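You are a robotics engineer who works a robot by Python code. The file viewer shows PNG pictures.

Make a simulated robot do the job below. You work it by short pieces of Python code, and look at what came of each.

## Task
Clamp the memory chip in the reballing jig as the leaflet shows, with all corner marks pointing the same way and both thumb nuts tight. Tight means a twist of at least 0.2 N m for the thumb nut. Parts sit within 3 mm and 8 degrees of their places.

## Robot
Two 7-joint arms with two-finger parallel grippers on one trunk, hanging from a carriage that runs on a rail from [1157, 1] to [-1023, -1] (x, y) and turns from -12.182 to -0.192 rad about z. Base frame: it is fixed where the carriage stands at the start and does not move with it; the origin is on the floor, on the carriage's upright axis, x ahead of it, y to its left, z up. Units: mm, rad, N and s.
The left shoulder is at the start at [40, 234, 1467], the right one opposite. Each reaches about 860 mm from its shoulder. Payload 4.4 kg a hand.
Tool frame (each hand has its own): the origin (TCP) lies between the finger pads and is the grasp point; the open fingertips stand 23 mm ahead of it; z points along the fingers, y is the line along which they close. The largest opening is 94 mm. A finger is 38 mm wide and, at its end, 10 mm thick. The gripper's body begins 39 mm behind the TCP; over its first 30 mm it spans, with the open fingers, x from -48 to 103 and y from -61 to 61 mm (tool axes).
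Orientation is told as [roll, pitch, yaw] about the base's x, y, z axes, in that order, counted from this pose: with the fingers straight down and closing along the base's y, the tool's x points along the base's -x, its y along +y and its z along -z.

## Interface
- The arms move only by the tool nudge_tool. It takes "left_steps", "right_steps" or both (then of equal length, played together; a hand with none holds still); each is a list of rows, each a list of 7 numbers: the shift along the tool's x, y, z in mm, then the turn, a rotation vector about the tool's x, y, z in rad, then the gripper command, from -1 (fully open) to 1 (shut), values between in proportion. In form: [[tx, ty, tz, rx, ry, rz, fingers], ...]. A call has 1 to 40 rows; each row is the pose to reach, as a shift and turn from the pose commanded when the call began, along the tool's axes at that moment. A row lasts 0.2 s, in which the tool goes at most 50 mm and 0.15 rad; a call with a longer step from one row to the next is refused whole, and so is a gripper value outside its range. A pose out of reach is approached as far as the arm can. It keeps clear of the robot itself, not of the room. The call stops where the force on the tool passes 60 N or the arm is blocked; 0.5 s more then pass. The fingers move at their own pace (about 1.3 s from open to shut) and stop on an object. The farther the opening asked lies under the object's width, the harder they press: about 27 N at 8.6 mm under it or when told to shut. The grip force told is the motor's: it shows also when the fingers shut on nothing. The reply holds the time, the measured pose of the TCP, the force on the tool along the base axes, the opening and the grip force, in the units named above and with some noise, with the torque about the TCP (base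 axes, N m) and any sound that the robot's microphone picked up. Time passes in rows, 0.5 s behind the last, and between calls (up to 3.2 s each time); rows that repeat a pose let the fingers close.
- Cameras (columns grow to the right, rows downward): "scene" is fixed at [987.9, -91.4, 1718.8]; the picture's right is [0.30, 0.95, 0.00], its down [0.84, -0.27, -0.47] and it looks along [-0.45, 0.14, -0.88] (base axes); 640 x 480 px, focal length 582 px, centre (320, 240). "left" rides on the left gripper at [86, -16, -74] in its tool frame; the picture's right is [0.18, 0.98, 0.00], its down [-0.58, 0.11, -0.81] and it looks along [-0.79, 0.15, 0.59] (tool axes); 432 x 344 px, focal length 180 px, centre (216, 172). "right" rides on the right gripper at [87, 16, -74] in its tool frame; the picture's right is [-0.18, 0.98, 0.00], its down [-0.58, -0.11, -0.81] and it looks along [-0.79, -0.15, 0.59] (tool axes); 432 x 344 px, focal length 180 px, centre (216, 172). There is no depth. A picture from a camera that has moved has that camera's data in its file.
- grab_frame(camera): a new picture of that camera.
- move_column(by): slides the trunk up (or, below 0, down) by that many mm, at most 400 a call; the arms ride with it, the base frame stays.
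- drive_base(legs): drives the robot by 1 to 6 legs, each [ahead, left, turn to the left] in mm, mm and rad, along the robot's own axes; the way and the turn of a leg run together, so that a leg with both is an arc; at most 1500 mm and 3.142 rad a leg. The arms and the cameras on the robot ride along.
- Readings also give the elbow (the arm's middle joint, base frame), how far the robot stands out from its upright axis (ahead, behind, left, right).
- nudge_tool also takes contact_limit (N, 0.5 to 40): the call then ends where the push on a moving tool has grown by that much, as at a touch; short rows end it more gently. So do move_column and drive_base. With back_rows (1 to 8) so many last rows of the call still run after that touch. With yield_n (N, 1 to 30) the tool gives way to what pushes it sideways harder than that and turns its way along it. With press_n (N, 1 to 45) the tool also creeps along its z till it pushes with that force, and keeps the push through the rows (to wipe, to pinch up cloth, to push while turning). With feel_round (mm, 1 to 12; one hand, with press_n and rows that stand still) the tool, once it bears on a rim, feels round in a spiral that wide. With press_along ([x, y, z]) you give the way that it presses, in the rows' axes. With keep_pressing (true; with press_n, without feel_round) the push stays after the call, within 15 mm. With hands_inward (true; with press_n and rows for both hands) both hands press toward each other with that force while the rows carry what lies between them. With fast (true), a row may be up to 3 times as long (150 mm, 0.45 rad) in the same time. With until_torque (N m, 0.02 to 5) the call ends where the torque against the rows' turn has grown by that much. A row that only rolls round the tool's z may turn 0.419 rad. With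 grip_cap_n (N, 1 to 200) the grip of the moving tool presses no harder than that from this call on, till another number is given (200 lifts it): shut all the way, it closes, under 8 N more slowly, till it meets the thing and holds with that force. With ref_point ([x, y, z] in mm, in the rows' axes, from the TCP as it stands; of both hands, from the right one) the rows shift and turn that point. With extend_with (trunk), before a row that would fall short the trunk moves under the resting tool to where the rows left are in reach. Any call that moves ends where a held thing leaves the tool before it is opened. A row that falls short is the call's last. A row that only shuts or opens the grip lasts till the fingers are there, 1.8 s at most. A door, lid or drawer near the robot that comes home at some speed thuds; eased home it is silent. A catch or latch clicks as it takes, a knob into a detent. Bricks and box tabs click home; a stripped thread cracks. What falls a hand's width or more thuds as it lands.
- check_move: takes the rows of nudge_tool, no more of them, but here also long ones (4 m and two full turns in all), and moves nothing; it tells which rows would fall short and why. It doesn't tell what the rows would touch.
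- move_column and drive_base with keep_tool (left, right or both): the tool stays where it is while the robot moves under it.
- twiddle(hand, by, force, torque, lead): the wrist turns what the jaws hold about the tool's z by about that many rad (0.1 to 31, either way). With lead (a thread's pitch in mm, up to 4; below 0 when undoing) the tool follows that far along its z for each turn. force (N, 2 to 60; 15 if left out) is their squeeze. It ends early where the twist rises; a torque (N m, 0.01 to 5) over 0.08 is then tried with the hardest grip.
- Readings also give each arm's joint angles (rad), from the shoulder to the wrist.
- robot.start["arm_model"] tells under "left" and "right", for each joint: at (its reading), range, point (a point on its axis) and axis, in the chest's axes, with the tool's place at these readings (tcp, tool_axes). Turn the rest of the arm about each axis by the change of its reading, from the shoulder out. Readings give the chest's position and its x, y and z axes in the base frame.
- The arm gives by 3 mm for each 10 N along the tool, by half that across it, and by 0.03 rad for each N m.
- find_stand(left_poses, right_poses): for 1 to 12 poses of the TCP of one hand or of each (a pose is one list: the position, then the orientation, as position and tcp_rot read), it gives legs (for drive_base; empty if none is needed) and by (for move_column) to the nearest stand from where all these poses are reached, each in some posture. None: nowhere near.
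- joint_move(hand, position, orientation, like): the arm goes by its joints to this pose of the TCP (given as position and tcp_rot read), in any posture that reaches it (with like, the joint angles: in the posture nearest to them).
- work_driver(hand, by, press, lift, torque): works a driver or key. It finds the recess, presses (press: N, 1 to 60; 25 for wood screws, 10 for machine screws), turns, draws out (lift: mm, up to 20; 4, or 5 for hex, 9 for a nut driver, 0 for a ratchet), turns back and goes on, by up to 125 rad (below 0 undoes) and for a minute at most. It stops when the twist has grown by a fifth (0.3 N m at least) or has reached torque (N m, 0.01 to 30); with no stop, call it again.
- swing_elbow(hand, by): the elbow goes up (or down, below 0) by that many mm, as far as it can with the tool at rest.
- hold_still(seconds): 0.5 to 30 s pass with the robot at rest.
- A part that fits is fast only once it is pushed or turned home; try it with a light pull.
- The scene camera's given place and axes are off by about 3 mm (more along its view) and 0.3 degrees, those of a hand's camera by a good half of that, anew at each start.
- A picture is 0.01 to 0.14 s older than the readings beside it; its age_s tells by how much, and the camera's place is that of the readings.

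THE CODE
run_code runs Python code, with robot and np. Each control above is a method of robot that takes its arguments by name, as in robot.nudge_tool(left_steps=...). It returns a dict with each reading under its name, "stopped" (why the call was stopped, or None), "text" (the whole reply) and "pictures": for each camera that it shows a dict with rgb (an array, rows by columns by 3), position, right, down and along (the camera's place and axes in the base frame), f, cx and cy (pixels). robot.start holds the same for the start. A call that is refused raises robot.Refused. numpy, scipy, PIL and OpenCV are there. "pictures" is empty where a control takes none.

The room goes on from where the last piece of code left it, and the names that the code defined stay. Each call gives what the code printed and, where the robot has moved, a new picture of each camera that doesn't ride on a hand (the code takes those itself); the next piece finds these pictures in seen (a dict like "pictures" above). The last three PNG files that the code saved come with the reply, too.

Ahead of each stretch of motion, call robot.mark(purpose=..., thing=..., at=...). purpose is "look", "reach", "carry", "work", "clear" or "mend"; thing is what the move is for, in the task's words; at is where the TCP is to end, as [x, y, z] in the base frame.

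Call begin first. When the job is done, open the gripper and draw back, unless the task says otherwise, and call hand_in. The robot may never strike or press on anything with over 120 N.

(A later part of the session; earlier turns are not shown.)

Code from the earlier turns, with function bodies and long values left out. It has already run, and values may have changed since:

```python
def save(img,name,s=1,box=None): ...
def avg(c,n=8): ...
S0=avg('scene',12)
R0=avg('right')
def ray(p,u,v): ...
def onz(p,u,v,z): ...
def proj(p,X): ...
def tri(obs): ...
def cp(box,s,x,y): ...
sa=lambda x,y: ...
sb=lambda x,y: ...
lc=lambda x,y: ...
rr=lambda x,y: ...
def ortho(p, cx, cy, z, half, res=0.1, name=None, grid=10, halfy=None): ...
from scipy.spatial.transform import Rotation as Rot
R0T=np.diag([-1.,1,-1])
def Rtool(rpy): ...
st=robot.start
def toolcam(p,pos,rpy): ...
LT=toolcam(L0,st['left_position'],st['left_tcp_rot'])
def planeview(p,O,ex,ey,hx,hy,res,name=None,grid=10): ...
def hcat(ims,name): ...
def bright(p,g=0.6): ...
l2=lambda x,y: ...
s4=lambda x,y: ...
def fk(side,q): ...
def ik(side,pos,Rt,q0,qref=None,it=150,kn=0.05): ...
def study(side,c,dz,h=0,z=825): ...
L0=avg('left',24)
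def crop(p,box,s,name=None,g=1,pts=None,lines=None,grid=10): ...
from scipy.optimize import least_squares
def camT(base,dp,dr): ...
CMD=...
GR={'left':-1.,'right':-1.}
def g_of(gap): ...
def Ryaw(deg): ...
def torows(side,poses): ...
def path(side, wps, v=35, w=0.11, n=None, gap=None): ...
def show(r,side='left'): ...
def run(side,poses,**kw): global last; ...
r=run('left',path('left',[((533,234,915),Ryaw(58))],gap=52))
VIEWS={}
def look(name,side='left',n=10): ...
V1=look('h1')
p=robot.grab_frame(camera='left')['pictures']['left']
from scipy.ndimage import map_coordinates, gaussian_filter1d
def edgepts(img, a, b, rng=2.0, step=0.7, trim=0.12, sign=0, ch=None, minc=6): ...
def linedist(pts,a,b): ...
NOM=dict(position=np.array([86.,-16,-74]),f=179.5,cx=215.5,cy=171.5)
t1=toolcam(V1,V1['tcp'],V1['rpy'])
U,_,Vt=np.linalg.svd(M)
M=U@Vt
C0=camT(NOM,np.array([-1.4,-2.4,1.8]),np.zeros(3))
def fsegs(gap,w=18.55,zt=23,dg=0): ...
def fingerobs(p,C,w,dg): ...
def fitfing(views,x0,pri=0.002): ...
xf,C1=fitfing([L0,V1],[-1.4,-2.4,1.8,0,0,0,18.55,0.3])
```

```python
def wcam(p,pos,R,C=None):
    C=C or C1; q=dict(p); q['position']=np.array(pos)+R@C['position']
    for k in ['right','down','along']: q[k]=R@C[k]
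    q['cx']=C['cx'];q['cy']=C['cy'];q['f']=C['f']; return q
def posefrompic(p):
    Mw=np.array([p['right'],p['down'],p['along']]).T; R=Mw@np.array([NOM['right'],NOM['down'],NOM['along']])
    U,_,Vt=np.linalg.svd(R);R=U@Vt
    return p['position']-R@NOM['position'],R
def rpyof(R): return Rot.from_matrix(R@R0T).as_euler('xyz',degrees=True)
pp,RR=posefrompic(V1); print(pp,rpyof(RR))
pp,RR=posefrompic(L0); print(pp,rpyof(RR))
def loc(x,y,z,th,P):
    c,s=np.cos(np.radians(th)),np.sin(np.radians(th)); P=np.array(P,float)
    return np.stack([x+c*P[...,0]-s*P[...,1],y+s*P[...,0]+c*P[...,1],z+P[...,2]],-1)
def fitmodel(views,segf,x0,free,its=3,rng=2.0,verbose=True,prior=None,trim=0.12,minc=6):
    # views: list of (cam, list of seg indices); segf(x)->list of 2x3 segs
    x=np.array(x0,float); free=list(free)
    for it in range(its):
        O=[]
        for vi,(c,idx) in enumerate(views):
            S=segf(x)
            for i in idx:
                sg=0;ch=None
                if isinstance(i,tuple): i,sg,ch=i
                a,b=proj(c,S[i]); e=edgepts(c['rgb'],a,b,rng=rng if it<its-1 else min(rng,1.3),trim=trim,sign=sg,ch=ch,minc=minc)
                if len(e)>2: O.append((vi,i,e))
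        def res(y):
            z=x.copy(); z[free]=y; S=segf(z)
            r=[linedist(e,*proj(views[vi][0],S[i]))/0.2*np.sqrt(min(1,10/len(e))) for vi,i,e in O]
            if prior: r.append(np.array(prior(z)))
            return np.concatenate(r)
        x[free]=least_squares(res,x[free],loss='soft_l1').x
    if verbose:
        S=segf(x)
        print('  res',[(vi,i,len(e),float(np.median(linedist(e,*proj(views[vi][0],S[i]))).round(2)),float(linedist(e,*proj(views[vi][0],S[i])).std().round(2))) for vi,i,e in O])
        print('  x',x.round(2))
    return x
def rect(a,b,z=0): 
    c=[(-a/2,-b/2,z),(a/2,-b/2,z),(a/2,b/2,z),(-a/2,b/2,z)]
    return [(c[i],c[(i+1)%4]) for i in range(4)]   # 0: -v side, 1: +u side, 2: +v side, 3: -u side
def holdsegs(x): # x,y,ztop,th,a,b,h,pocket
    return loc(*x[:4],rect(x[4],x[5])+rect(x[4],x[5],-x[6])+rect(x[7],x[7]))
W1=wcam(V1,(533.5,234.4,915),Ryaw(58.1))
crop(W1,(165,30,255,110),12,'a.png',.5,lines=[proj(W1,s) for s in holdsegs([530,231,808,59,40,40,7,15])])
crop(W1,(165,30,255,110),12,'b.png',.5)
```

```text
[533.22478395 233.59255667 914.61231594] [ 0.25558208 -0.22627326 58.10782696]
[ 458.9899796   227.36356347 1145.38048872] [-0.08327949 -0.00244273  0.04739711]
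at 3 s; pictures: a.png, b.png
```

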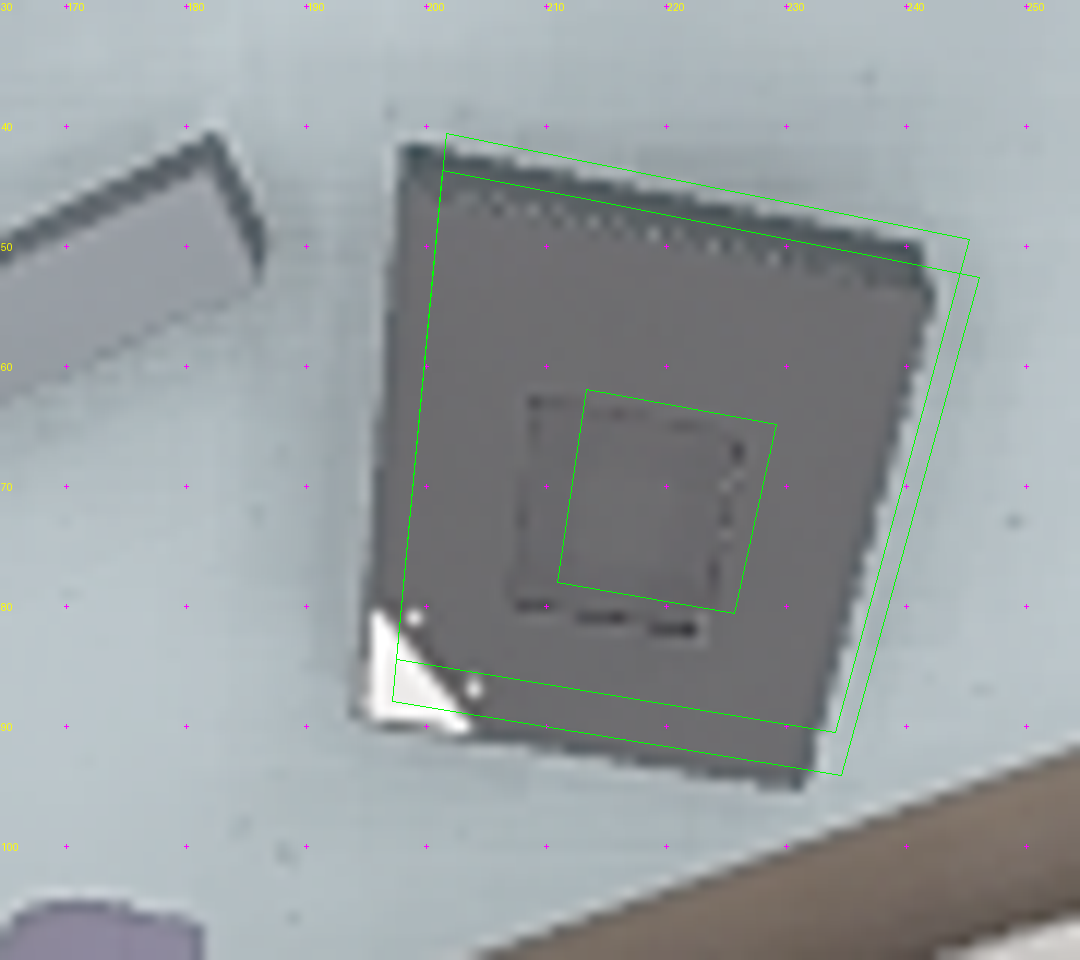

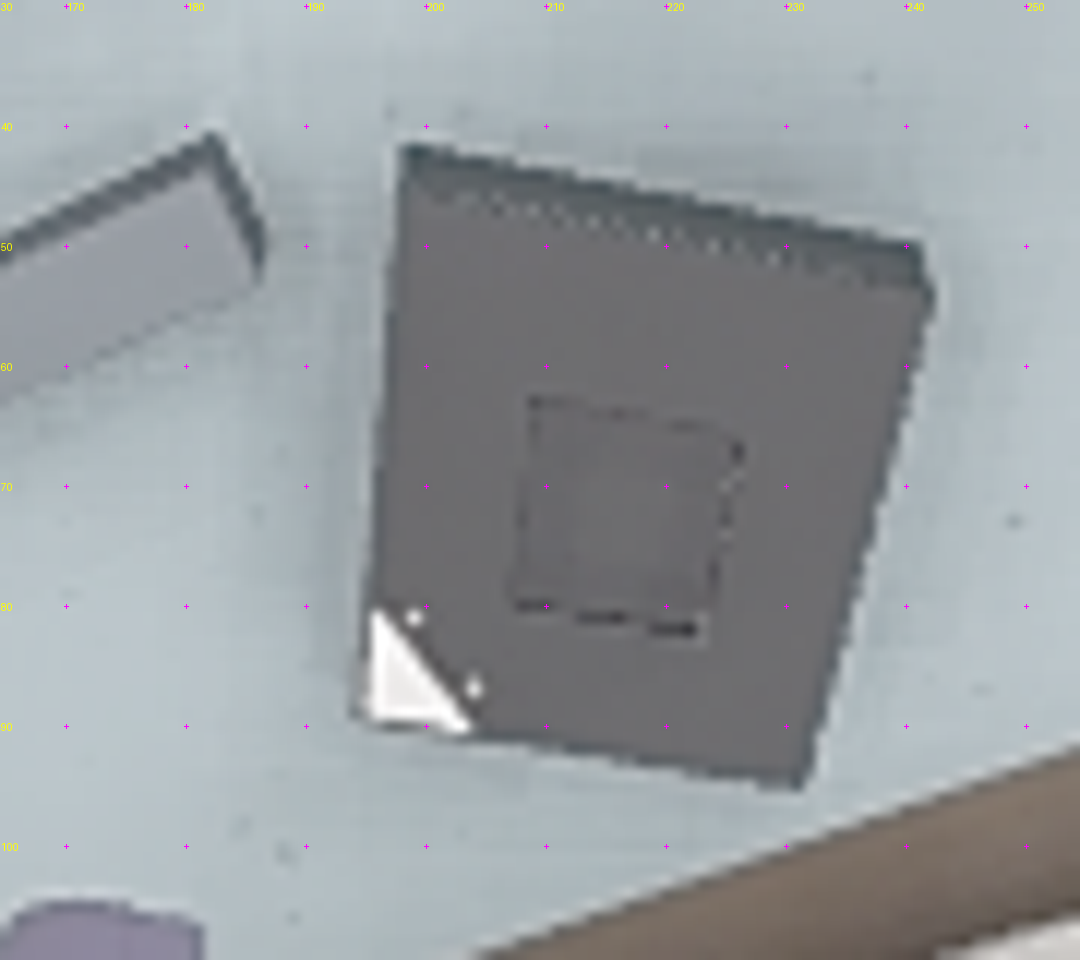

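```python
def estpose(p):
    pp,RR=posefrompic(p); R2=Rtool(p['rpy'])
    R=RR@Rot.from_rotvec(0.5*Rot.from_matrix(RR.T@R2).as_rotvec()).as_matrix()
    return (pp+p['tcp'])/2,R
def W(p,C=None): return wcam(p,*estpose(p),C)
L0['tcp']=np.array(st['left_position']); L0['rpy']=np.array(st['left_tcp_rot']); VIEWS['start']=L0
W1=W(V1); W0=W(L0)
for z in (805,808):
    xh=fitmodel([(W1,[0,1,2,7,(3,0,None)])],holdsegs,[532.5,230.5,z,59,40,40,7,15],[0,1,3,4,5,6],rng=2)
xh=fitmodel([(W1,[0,1,2,7,3]),(W0,[0,1,2,3]),(dict(S0,cx=319.5,cy=239.5),[2,3])],holdsegs,xh,[0,1,2,3,4,5,6],rng=2)
xh=fitmodel([(W1,[0,1,2,7,3]),(W0,[0,1,2,3])],holdsegs,xh,[0,1,2,3,4,5,6],rng=2)
ortho(bright(W1),545,220,807,40,0.08,'a.png',5)
print(tri([(W1,)+cp((0,0),2.5,210,199),(W0,)+cp((60,0),6,764,642)]))
print(tri([(W1,)+cp((0,0),2.5,92,260),(W0,)+cp((60,0),6,755,773)]))
print(tri([(W1,)+cp((0,0),2.5,718,203),(W0,)+cp((60,0),6,1064,138)]))
print(tri([(W1,)+cp((0,0),2.5,755,189),(W0,)+cp((60,0),6,1080,78)]))
```

```text
res [(0, 0, 52, 0.02, 0.33), (0, 1, 40, 0.08, 0.35), (0, 2, 50, 0.01, 0.16), (0, 7, 50, 0.0, 0.19), (0, 3, 50, -0.0, 0.19)]
  x [532.88 231.51 805.    59.18  44.29  41.08   0.    15.  ]
  res [(0, 0, 52, 0.01, 0.33), (0, 1, 40, 0.06, 0.36), (0, 2, 50, -0.02, 0.17), (0, 7, 50, 0.01, 0.18), (0, 3, 50, 0.0, 0.18)]
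  x [532.42 230.19 808.    59.18  43.57  40.42  -0.    15.  ]
  res [(0, 0, 52, -0.11, 0.34), (0, 1, 39, 0.27, 0.35), (0, 2, 50, -0.0, 0.17), (0, 7, 50, 0.0, 0.18), (0, 3, 50, 0.0, 0.18), (1, 0, 23, 0.58, 0.49), (1, 1, 21, -0.3, 0.16), (1, 2, 25, 0.22, 0.05), (1, 3, 23, -0.51, 0.06), (2, 2, 26, -0.42, 0.13), (2, 3, 20, 0.94, 0.14)]
  x [ 5.3264e+02  2.3067e+02  8.0661e+02  5.9120e+01  4.3700e+01  4.0810e+01
 -2.0000e-02  1.5000e+01]
  res [(0, 0, 52, -0.1, 0.33), (0, 1, 39, 0.25, 0.35), (0, 2, 50, -0.11, 0.17), (0, 7, 50, 0.0, 0.17), (0, 3, 50, 0.2, 0.18), (1, 0, 23, 0.58, 0.48), (1, 1, 21, -0.31, 0.18), (1, 2, 25, 0.22, 0.05), (1, 3, 23, -0.51, 0.06)]
  x [5.3258e+02 2.3067e+02 8.0681e+02 5.9170e+01 4.3570e+01 4.0880e+01
 3.0000e-01 1.5000e+01]
(array([655.16901977, 188.50727387, 811.35079082]), [array([ 0., -0.]), array([-0.,  0.])])
(array([727.53100236, 188.85926352, 811.22574525]), [array([-0.4, -0. ]), array([ 0.1, -0.1])])
(array([468.73947726, 267.64710308, 802.02809468]), [array([ 0.1, -0.1]), array([0. , 0.1])])
(array([454.25921107, 268.25242397, 800.69542302]), [array([-0.2,  0.3]), array([-0.1, -0.2])])
at 3 s; pictures: a.png
```

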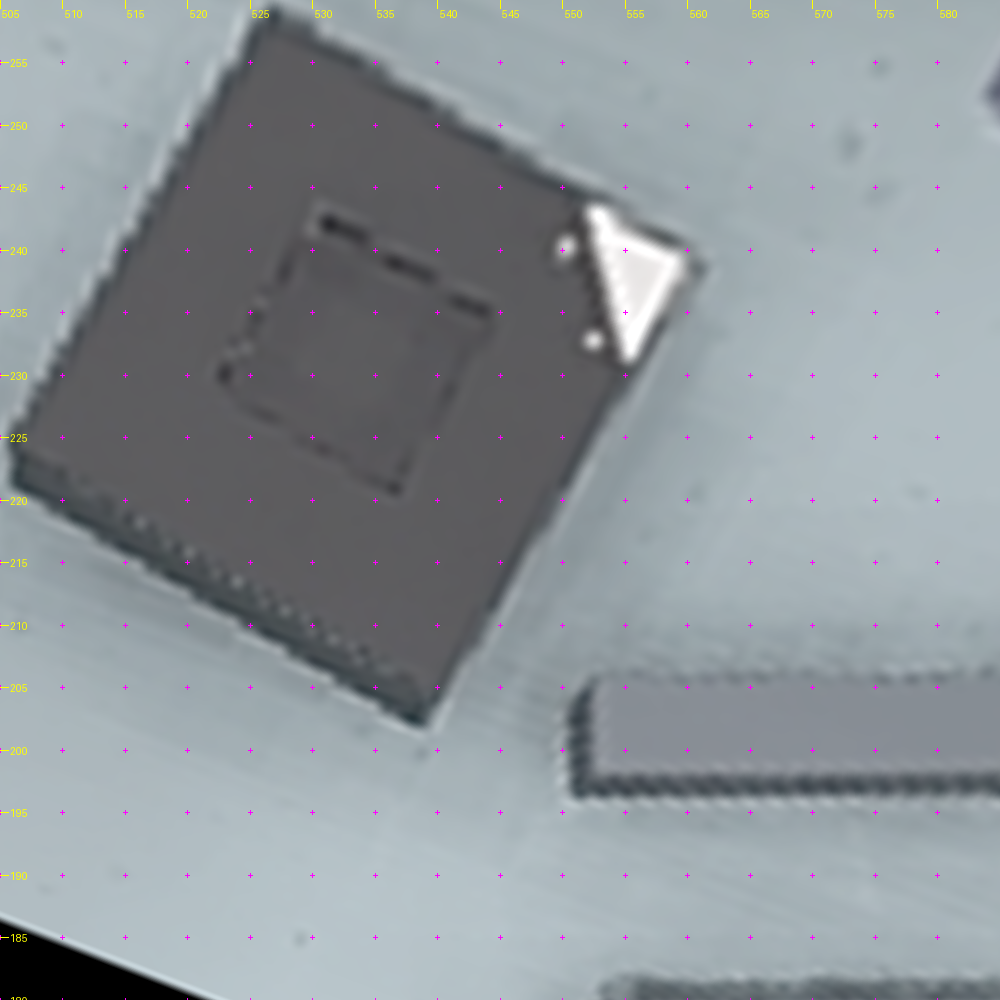

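```python
def holdsegs(x): # x,y,ztop,th,side,h,pocket
    return loc(*x[:4],rect(x[4],x[4])+rect(x[4],x[4],-x[5])+rect(x[6],x[6]))
xh=fitmodel([(W1,[0,1,2,7])],holdsegs,[532.5,231,809.5,59.1,40,8,15.5],[0,1,2,3,5],rng=2)
tp=loc(xh[0],xh[1],0,xh[3],[11,0,0]); print(tp)
robot.mark(purpose='reach',thing='black chip holder',at=[tp[0],tp[1],828.5])
r=run('left',path('left',[((tp[0],tp[1],845),Ryaw(xh[3]))],gap=48,v=25))
V2=look('h2'); W2=W(V2); print(estpose(V2)[0],rpyof(estpose(V2)[1]))
xh2=fitmodel([(W2,[0,1,2,7])],holdsegs,xh,[0,1,2,3,5],rng=2.5)
crop(W2,(140,40,300,170),7,'a.png',.5,lines=[proj(W2,s) for s in holdsegs(xh2)])
```

```text
res [(0, 0, 48, 0.01, 0.36), (0, 1, 40, 0.07, 0.36), (0, 2, 46, -0.0, 0.16), (0, 7, 48, 0.0, 0.17)]
  x [532.92 230.68 809.9   59.23  40.     9.24  15.5 ]
[538.54853654 240.13527084   0.        ]
t 4.5 stop None | pos [539.0, 239.9, 845.2] rot [-0.17 -0.06 59.3 ] F [-0.1, 0.1, 0.8] M [-0.02, -0.01, 0.0] gap 48.2 grip 0.0 elbow [256.7, 290.8, 1162.6] chest [0.2, 1.5, 1466.4]
h2 cam in tool [ 85.8  -16.79 -74.54] [-0.793   0.1472  0.5913]
[539.48235456 239.76406382 845.48655578] [-0.18791568 -0.07178222 59.25440517]
  res [(0, 0, 24, 0.19, 0.88), (0, 1, 35, -0.12, 0.81), (0, 2, 47, 0.02, 0.72), (0, 7, 6, -0.0, 0.74)]
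  x [532.   226.77 815.5   53.95  40.     7.2   15.5 ]
at 5 s; pictures: scene, a.png
```

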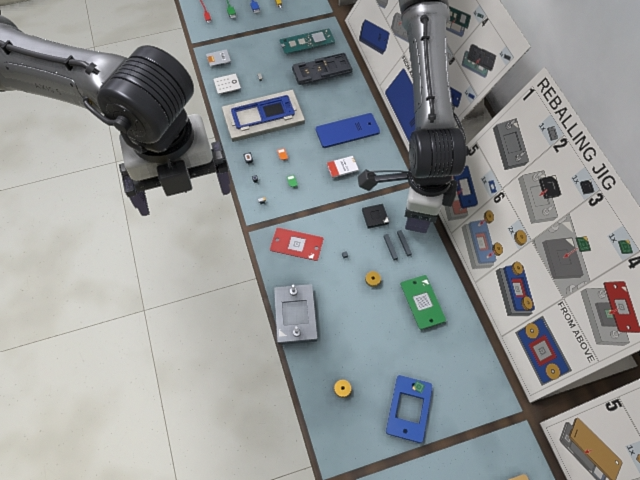

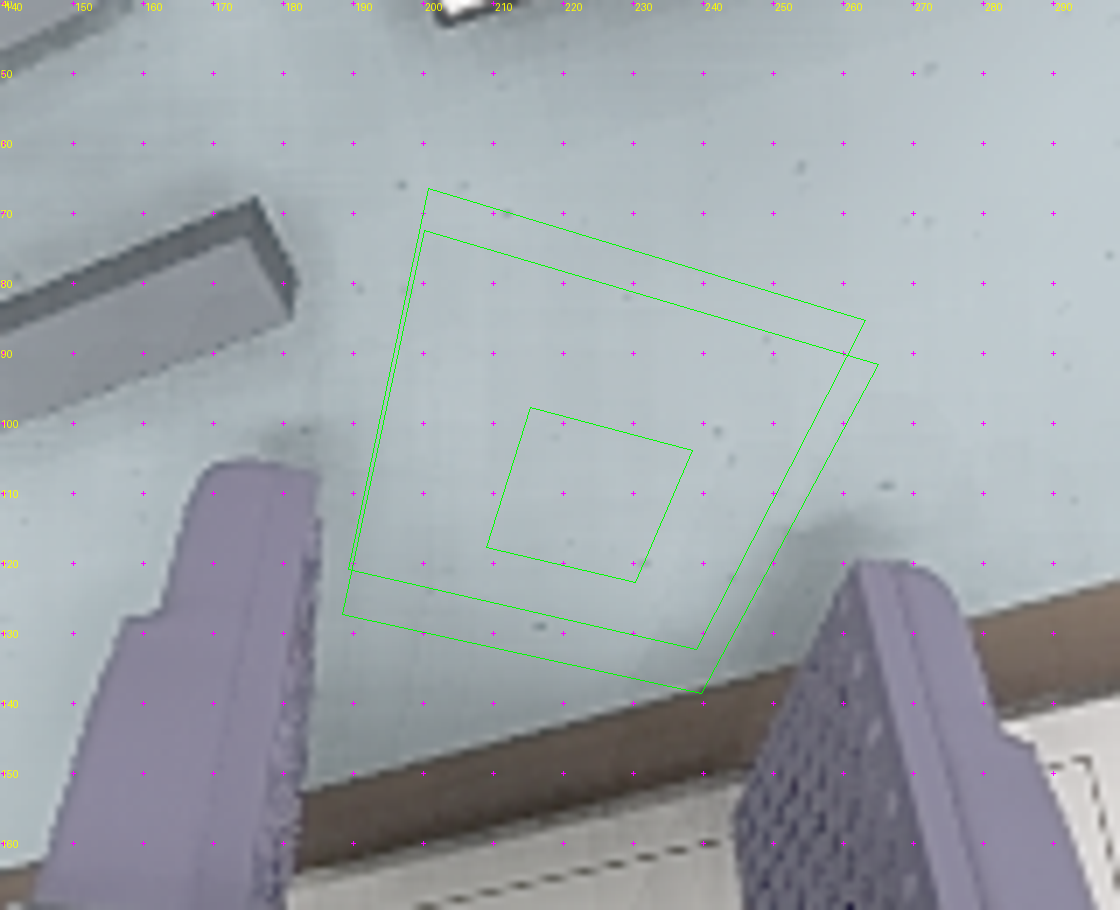

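```python
print(last['text'])
S1=avg('scene',10); S1.update(cx=319.5,cy=239.5); S0.update(cx=319.5,cy=239.5)
ortho(S1,690,100,808,240,0.4,'o1.png',50,200)
save(V2['rgb'],'a.png',2.5)
ortho(bright(S1),525,165,810,50,0.1,'b.png',10)
```

```text
clock: 4.5
left_position: [539.0, 239.9, 845.2]
left_tcp_rot: [-0.003, -0.001, 1.035]
left_wrist_force: [-0.1, 0.1, 0.8]
left_moment: [-0.02, -0.01, 0.0]
left_finger_gap: 48.2
left_grip_force: 0.0
left_joint angles: [0.555, 0.201, -0.6, 0.714, 0.499, -1.147, 1.269]
left_elbow: [256.7, 290.8, 1162.6]
right_position: [547.2, -133.7, 1105.0]
right_tcp_rot: [0.0, -0.001, -0.001]
right_wrist_force: [0.6, 0.9, 0.0]
right_moment: [0.0, -0.03, -0.04]
right_finger_gap: 94.0
right_grip_force: 0.0
right_joint angles: [0.789, 0.384, -0.916, 1.51, 0.826, -1.754, 0.808]
right_elbow: [304.3, -351.6, 1227.4]
left joints allow a turn about the tool's z of: [4.538, -1.92]
trunk travel left (down, up): [-604.0, 166.0]
robot x, y, heading: [2.3, 4.2, -0.002]
stands out: [601.0, 94.0, 368.0, 435.0]
chest position: [0.2, 1.5, 1466.4]
chest axes: [[1.0, 0.0, 0.0], [0.0, 1.0, -0.0001], [0.0, 0.0001, 1.0]]
at 5 s; pictures: o1.png, a.png, b.png
```

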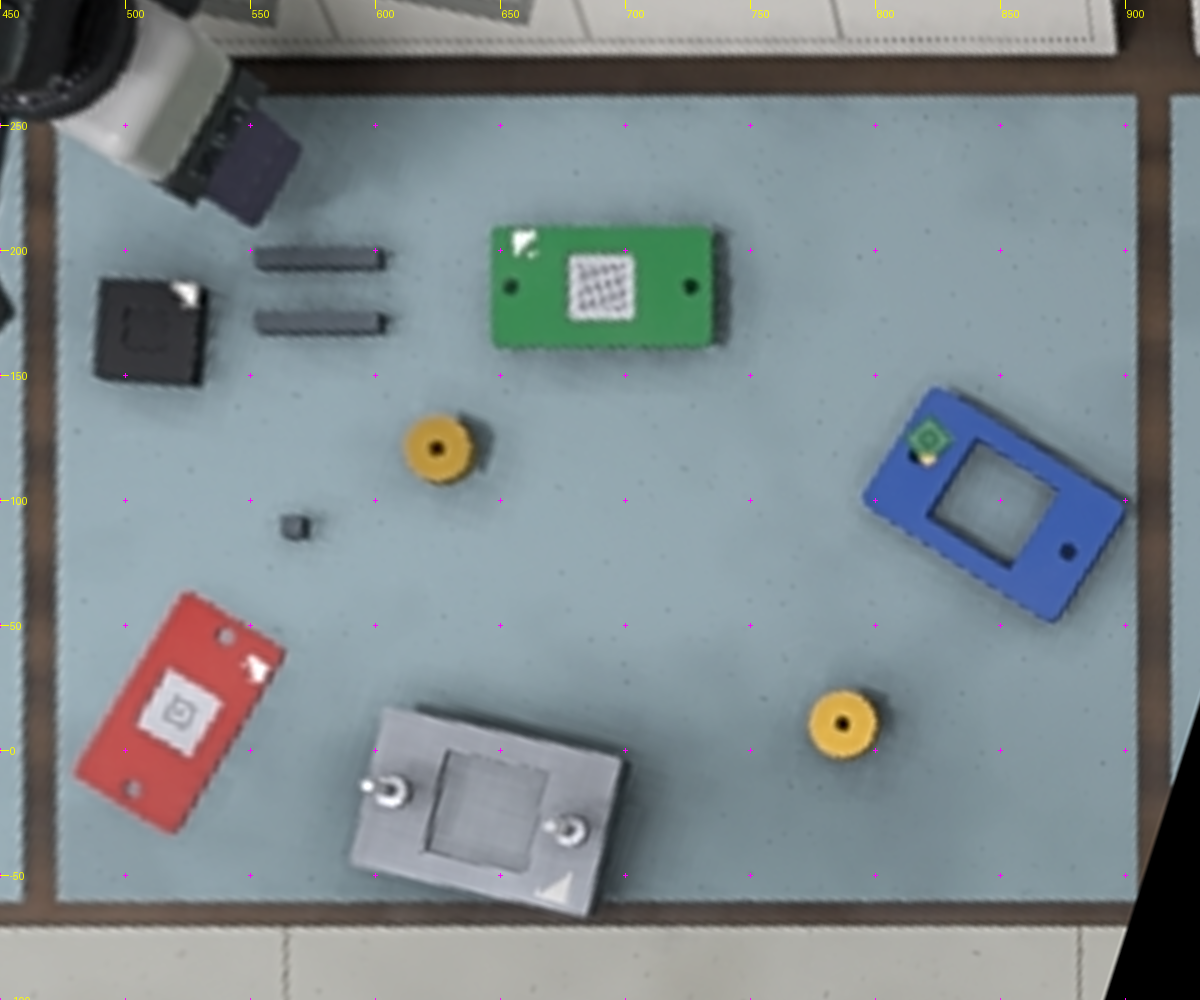

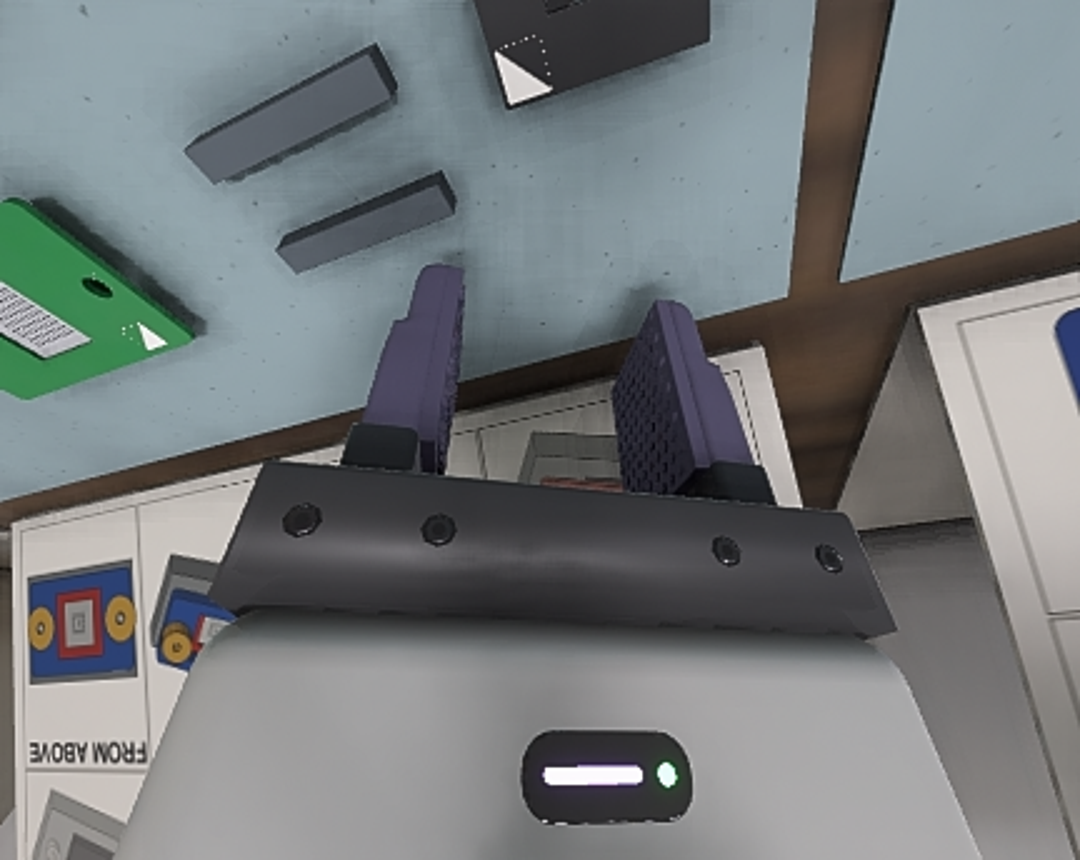

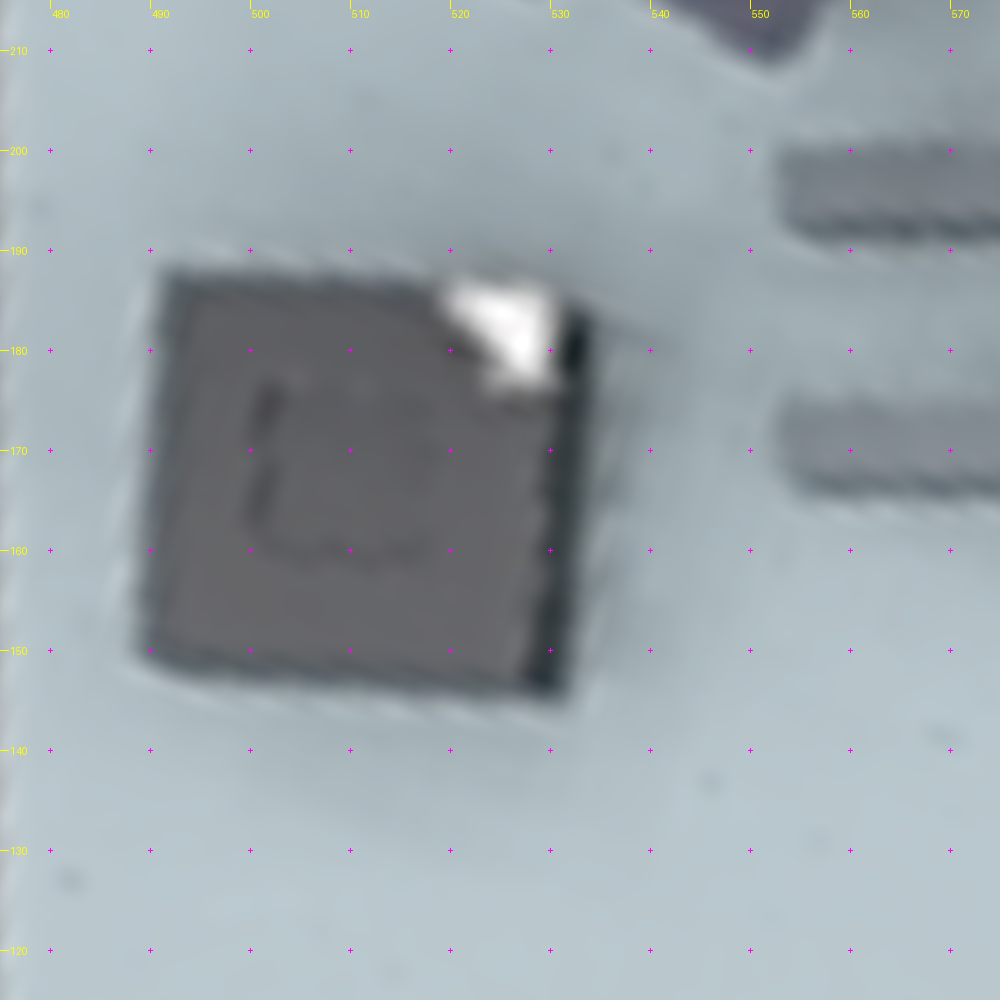

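```python
for u,v in [(510,108),(709,40),(476,0),(710,0)]: print(onz(W2,*cp((0,0),2.5,u,v),810).round(1))
A=onz(W2,*cp((0,0),2.5,510,108),810);B=onz(W2,*cp((0,0),2.5,709,40),810)
th=np.degrees(np.arctan2(*(B-A)[[1,0]]))-90; c=loc(*((A+B)/2),th,[-20,0,0]); print(th,c)
robot.mark(purpose='mend',thing='black chip holder',at=[c[0],c[1],828.5])
r=run('left',path('left',[((525,205,851),Ryaw(72)),((c[0],c[1],845),Ryaw(th))],v=25))
V3=look('h3'); W3=W(V3); print(estpose(V3)[0],rpyof(estpose(V3)[1]))
xh3=fitmodel([(W3,[0,1,2,7])],holdsegs,[c[0],c[1],810,th,40,8.5,15.5],[0,1,2,3,5],rng=3)
crop(W3,(140,40,300,170),7,'a.png',.5,lines=[proj(W3,s) for s in holdsegs(xh3)])
```

```text
[530.  188.1 810. ]
[490.8 190.7 810. ]
[529.3 171.  810. ]
[490.3 185.1 810. ]
86.11947506484819 [509.05157548 169.4499438  810.        ]
t 6.5 stop None | pos [510.3, 169.3, 844.2] rot [-1.10e-01  6.00e-02  8.64e+01] F [0.3, 0.2, 0.3] M [-0.03, -0.01, 0.02] gap 48.2 grip 0.1 elbow [226.2, 264.5, 1145.0] chest [0.2, -1.2, 1467.8]
h3 cam in tool [ 87.08 -17.25 -77.88] [-0.7919  0.1465  0.5927]
[511.00921107 168.68752826 846.07935194] [-0.12799593  0.09602104 86.32980576]
  res [(0, 0, 47, 0.03, 0.62), (0, 1, 48, -0.08, 0.91), (0, 2, 49, -0.01, 0.12), (0, 7, 62, -0.01, 0.71)]
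  x [506.49 165.82 811.52  86.38  40.    10.07  15.5 ]
at 7 s; pictures: scene, a.png
```

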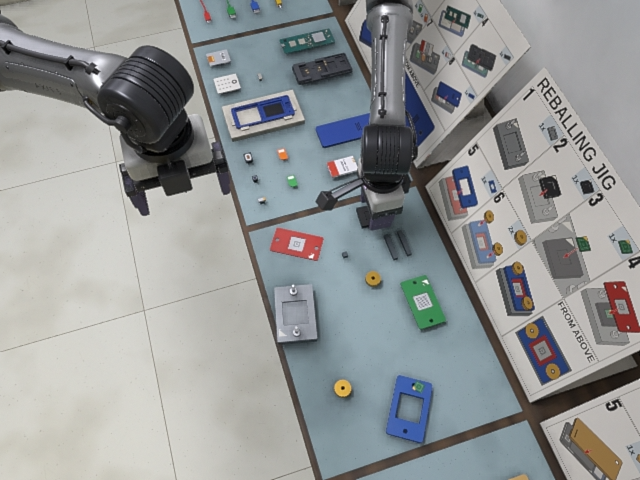

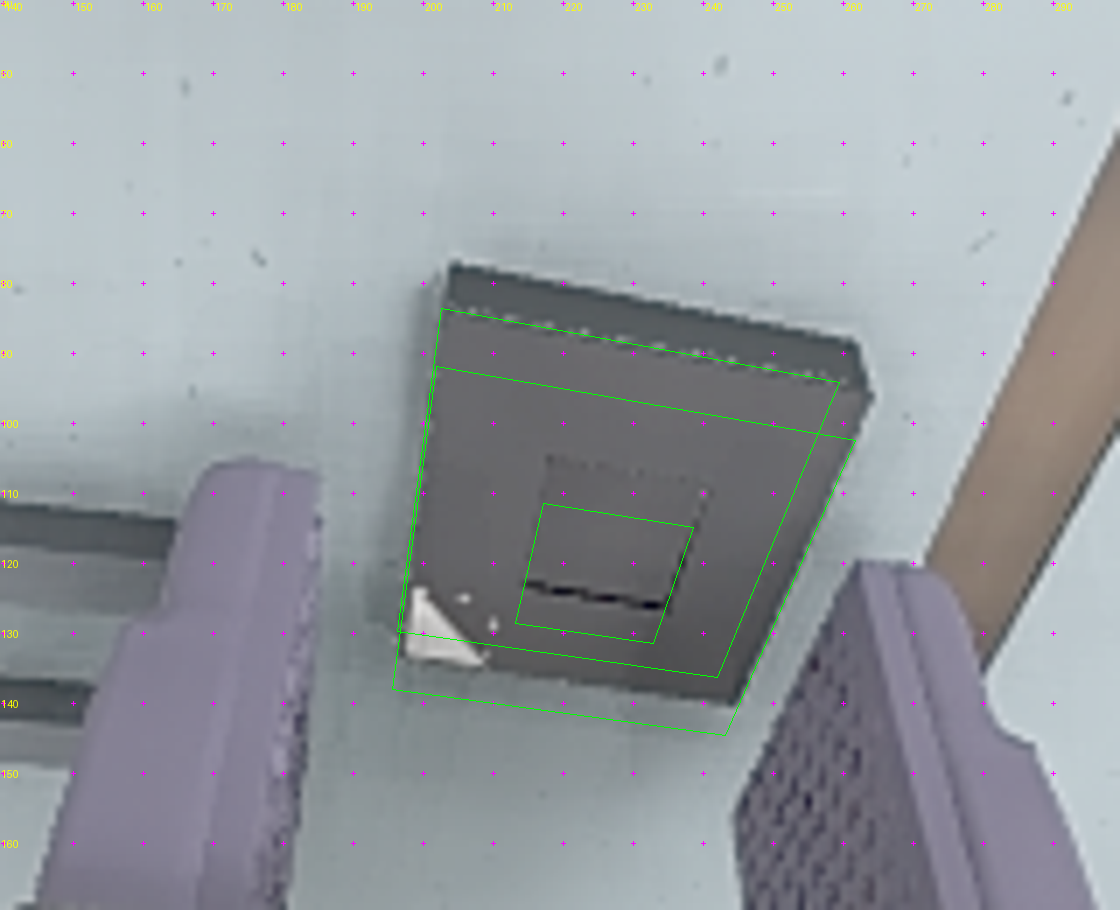

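```python
def Wr(p,C=None):
    return wcam(p,p['tcp'],estpose(p)[1],C)
def fitpts(c,ptsf,x0,free,uv):
    x=np.array(x0,float)
    def res(y):
        z=x.copy(); z[free]=y; return (proj(c,ptsf(z))-np.array(uv)).ravel()
    s=least_squares(res,x[free]); x[free]=s.x; print('  pts',x.round(2),np.abs(s.fun).max().round(2)); return x
W3=Wr(V3)
x=fitpts(W3,lambda x:holdsegs(x)[:4,0],[509,165,810,86,40,8.5,15.5],[0,1,2,3],[(202.8,83.5),(196,134),(245,140),(264.3,95.5)])
xh3=fitmodel([(W3,[0,1,2,7])],holdsegs,x,[0,1,2,3,5],rng=1.5)
for V in (V1,): fitmodel([(Wr(V),[0,1,2,7])],holdsegs,xh,[0,1,2,3,5],rng=2.5)
crop(W3,(170,60,280,160),10,'a.png',.5,lines=[proj(W3,s) for s in holdsegs(xh3)])
# rail corner check in all views
def railsegs(x): return loc(*x[:4],rect(x[4],x[5])+rect(x[4],x[5],-x[6]))
hcat([ortho(bright(Wr(V)),560,188,810,25,0.12,None,5) for V in (V1,V2,V3)],'b.png')
```

```text
pts [505.65 161.15 809.94  86.44  40.     8.5   15.5 ] 0.62
  res [(0, 0, 47, 0.05, 0.36), (0, 1, 53, 0.02, 0.36), (0, 2, 53, 0.0, 0.11), (0, 7, 65, 0.0, 0.15)]
  x [505.63 161.06 810.15  86.13  40.     8.81  15.5 ]
  res [(0, 0, 48, 0.0, 0.36), (0, 1, 40, 0.07, 0.35), (0, 2, 46, -0.0, 0.16), (0, 7, 48, 0.0, 0.17)]
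  x [533.06 231.35 810.18  59.23  40.     9.26  15.5 ]
at 7 s; pictures: a.png, b.png
```

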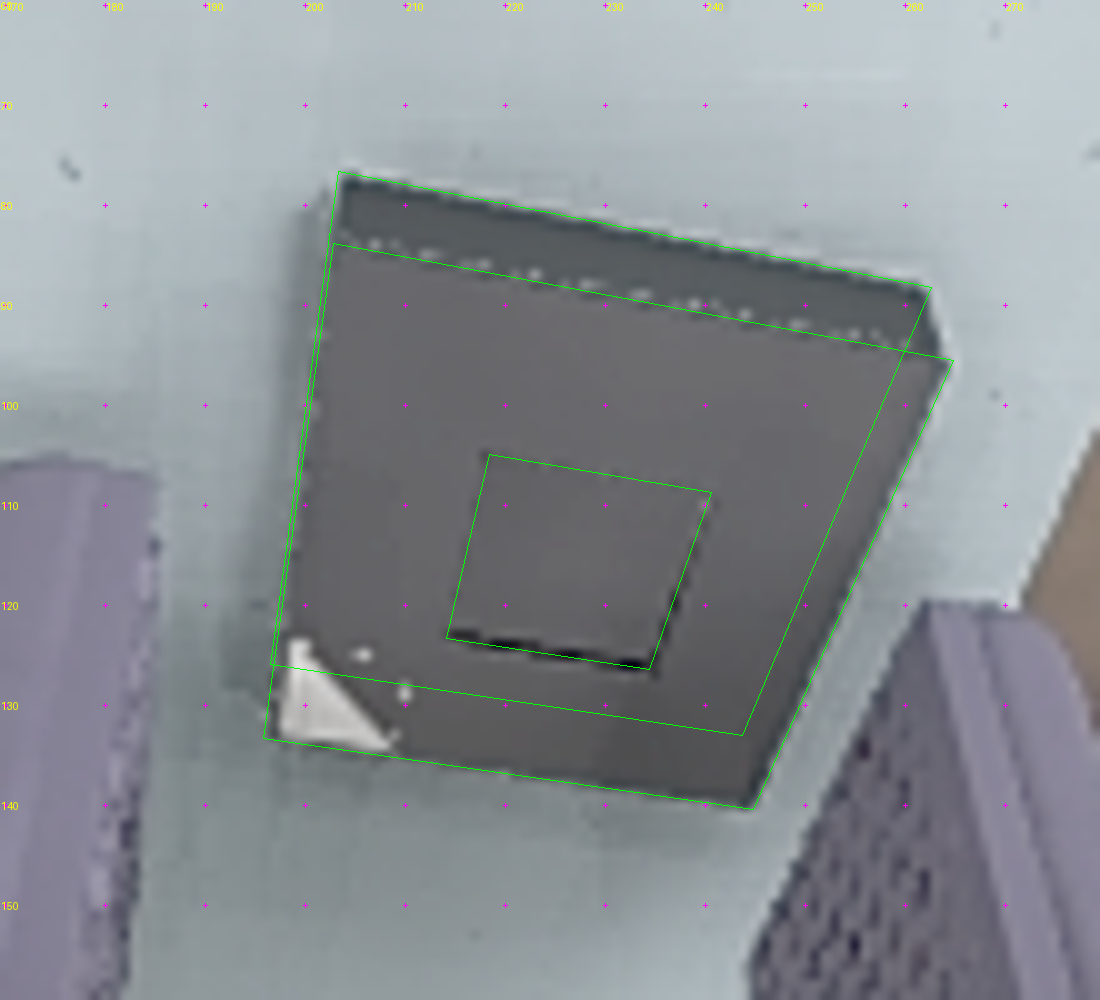

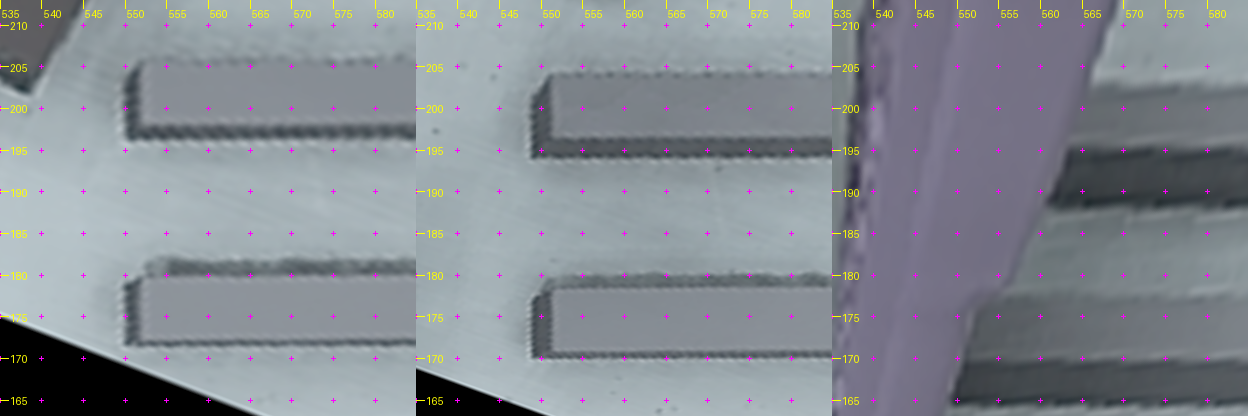

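```python
V3b=look('h3b'); x=fitmodel([(Wr(V3b),[0,1,2,7])],holdsegs,xh3,[0,1,2,3,5],rng=1.5)
assert np.abs(x[:2]-xh3[:2]).max()<0.3
def tocmd(p,V,side='left'):  # reading-frame point -> command-frame point
    return np.array(p,float)-V['tcp']+CMD[side][0]
tg=tocmd([x[0],x[1],829],V3b); R=Ryaw(86.0)
robot.mark(purpose='reach',thing='black chip holder',at=list(tg))
ps=path('left',[(tg+[0,0,9],R),(tg,R)],v=6)
ps+=[(tg,R,GR['left'])]+[(tg,R,g_of(34))]*3
r=run('left',ps)
V4=look('h4'); W4=Wr(V4)
xh4=fitmodel([(W4,[1,7])],holdsegs,x,[0,1,3],rng=2.5,prior=lambda z:[(z[0]-x[0])/2])
crop(W4,(160,70,290,180),9,'a.png',.5,lines=[proj(W4,s) for s in holdsegs(xh4)])
```

```text
h3b cam in tool [ 87.08 -17.25 -77.88] [-0.7919  0.1465  0.5927]
  res [(0, 0, 47, 0.05, 0.37), (0, 1, 53, 0.03, 0.36), (0, 2, 53, 0.0, 0.12), (0, 7, 65, 0.02, 0.16)]
  x [505.62 161.06 810.15  86.15  40.     8.81  15.5 ]
t 9.3 stop None | pos [505.1, 161.4, 831.6] rot [-0.17  0.17 86.4 ] F [-0.1, 0.0, -0.5] M [0.0, -0.02, -0.01] gap 39.5 grip 15.8 elbow [230.8, 250.8, 1143.3] chest [0.1, -1.2, 1467.8]
h4 cam in tool [ 86.56 -18.17 -73.09] [-0.7931  0.1469  0.5911]
  res [(0, 1, 53, 0.7, 0.46), (0, 7, 66, 0.21, 0.18)]
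  x [505.62 161.98 810.15  86.16  40.     8.81  15.5 ]
at 9 s; pictures: scene, a.png
```

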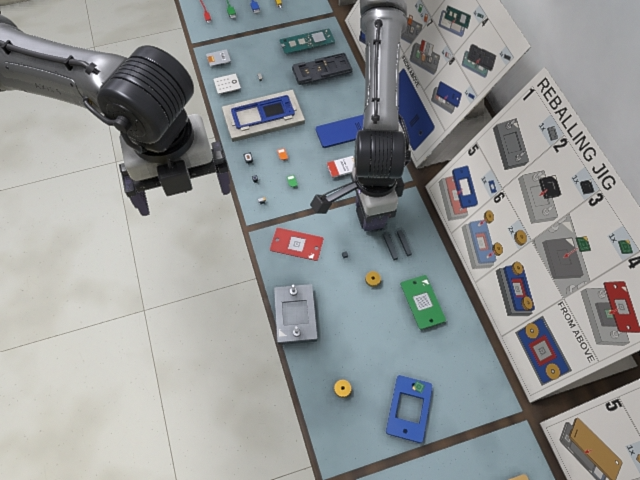

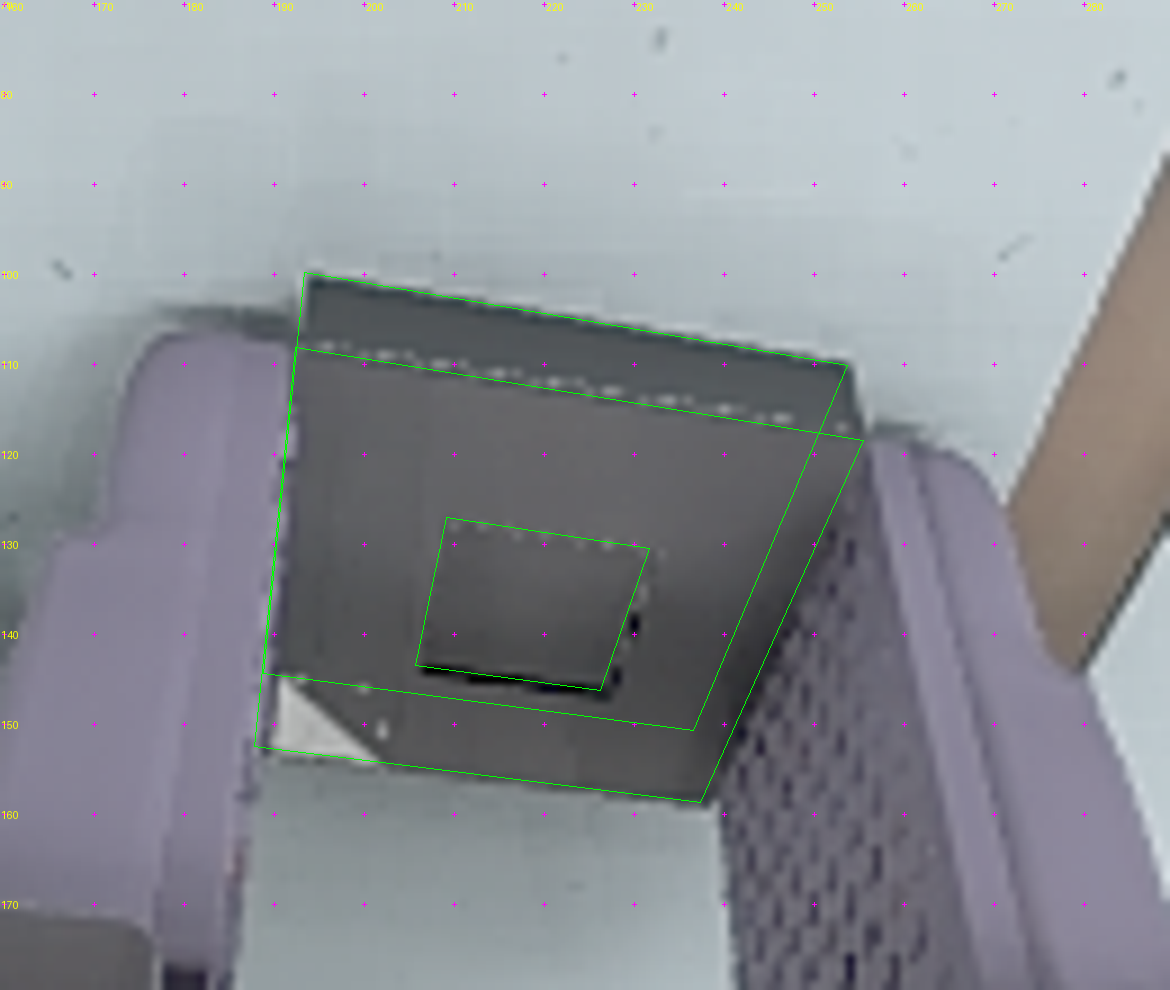

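```python
def H(p,C=None): return wcam(p,(0,0,0),Ryaw(0),C)   # hand frame: x=u (away from camera), y=v, z up
H4=H(V4)
def holdsegs2(x):
    S=holdsegs(x); return np.concatenate([S,[[S[0][0],S[4][0]],[S[3][0],S[7][0]]]])
xg=fitmodel([(H4,[1,7,0,2,12,13])],holdsegs2,[0.3,-0.3,-21,0,40,8.8,15.5],[0,1,2,3],rng=1.5)
xg=fitmodel([(H4,[1,7])],holdsegs2,xg,[0,2,3],rng=1.5)
print('rel V3->V4', np.array(fitmodel([(H(V3),[0,1,2,7])],holdsegs,[-8.5,4.1,-34,0,40,8.8,15.5],[0,1,2,3,5],rng=1.5)))
xf,C2=fitfing([L0,V1,V2,V3],xf)
# base from the start pictures
R0c=dict(R0,cx=215.5,cy=171.5)
hcat([ortho(bright(W(L0),.8),646,-23,818,60,0.2,None,10),ortho(bright(R0c,.8),646,-23,818,60,0.2,None,10)],'a.png')
ortho(bright(S1,.8),646,-23,818,60,0.12,'b.png',10)
```

```text
res [(0, 1, 52, 0.18, 0.36), (0, 7, 67, 0.19, 0.16), (0, 0, 43, -0.12, 0.4), (0, 2, 47, 0.12, 0.39), (0, 12, 9, 0.1, 0.43), (0, 13, 9, -1.01, 0.1)]
  x [-3.600e-01  3.000e-02 -1.992e+01  5.000e-02  4.000e+01  8.800e+00
  1.550e+01]
  res [(0, 1, 53, 0.09, 0.32), (0, 7, 67, 0.0, 0.17)]
  x [-8.10e-01  3.00e-02 -1.94e+01 -3.00e-02  4.00e+01  8.80e+00  1.55e+01]
  res [(0, 0, 47, 0.05, 0.36), (0, 1, 53, 0.08, 0.36), (0, 2, 53, 0.0, 0.11), (0, 7, 65, 0.01, 0.16)]
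  x [ -8.48   4.21 -34.    -0.2   40.     8.86  15.5 ]
rel V3->V4 [ -8.47814769   4.20673828 -33.99796922  -0.20158555  40.
   8.86080545  15.5       ]
94.0 0 44 0.1 0.21 0.02
94.0 1 29 0.29 0.47 0.25
94.0 2 7 -0.1 0.16 0.15
94.0 4 42 -0.0 0.38 -0.21
94.0 5 27 0.2 0.25 -0.25
94.0 6 5 -0.01 0.1 -0.06
94.0 7 70 0.14 0.28 0.37
51.9 0 40 -0.2 0.44 -0.13
51.9 1 28 0.2 0.25 -0.01
51.9 2 7 0.0 0.18 0.05
51.9 4 41 -0.2 0.15 -0.11
51.9 5 25 -0.19 0.5 0.43
51.9 6 6 0.09 0.17 0.1
51.9 7 68 -0.1 0.11 0.07
48.2 0 41 -0.4 0.24 -0.06
48.2 1 28 -0.15 0.49 0.01
48.2 2 7 -0.1 0.18 0.25
48.2 4 40 0.2 0.4 -0.11
48.2 5 27 -0.09 0.2 -0.12
48.2 6 6 -0.16 0.2 -0.26
48.2 7 68 0.1 0.12 0.09
48.2 0 40 0.4 0.85 0.37
48.2 1 28 -0.2 0.29 0.22
48.2 2 7 -0.1 0.22 0.17
48.2 4 40 0.0 0.16 -0.14
48.2 5 27 0.01 0.52 0.44
48.2 6 6 -0.11 0.14 -0.2
48.2 7 68 -0.15 0.11 0.04
[-9.56800e-01 -3.37970e+00  1.75190e+00 -6.00000e-03 -3.00000e-03
 -4.10000e-03  1.83503e+01  1.70300e-01] [ 85.0431627  -19.37971531 -72.24811252]
at 9 s; pictures: a.png, b.png
```

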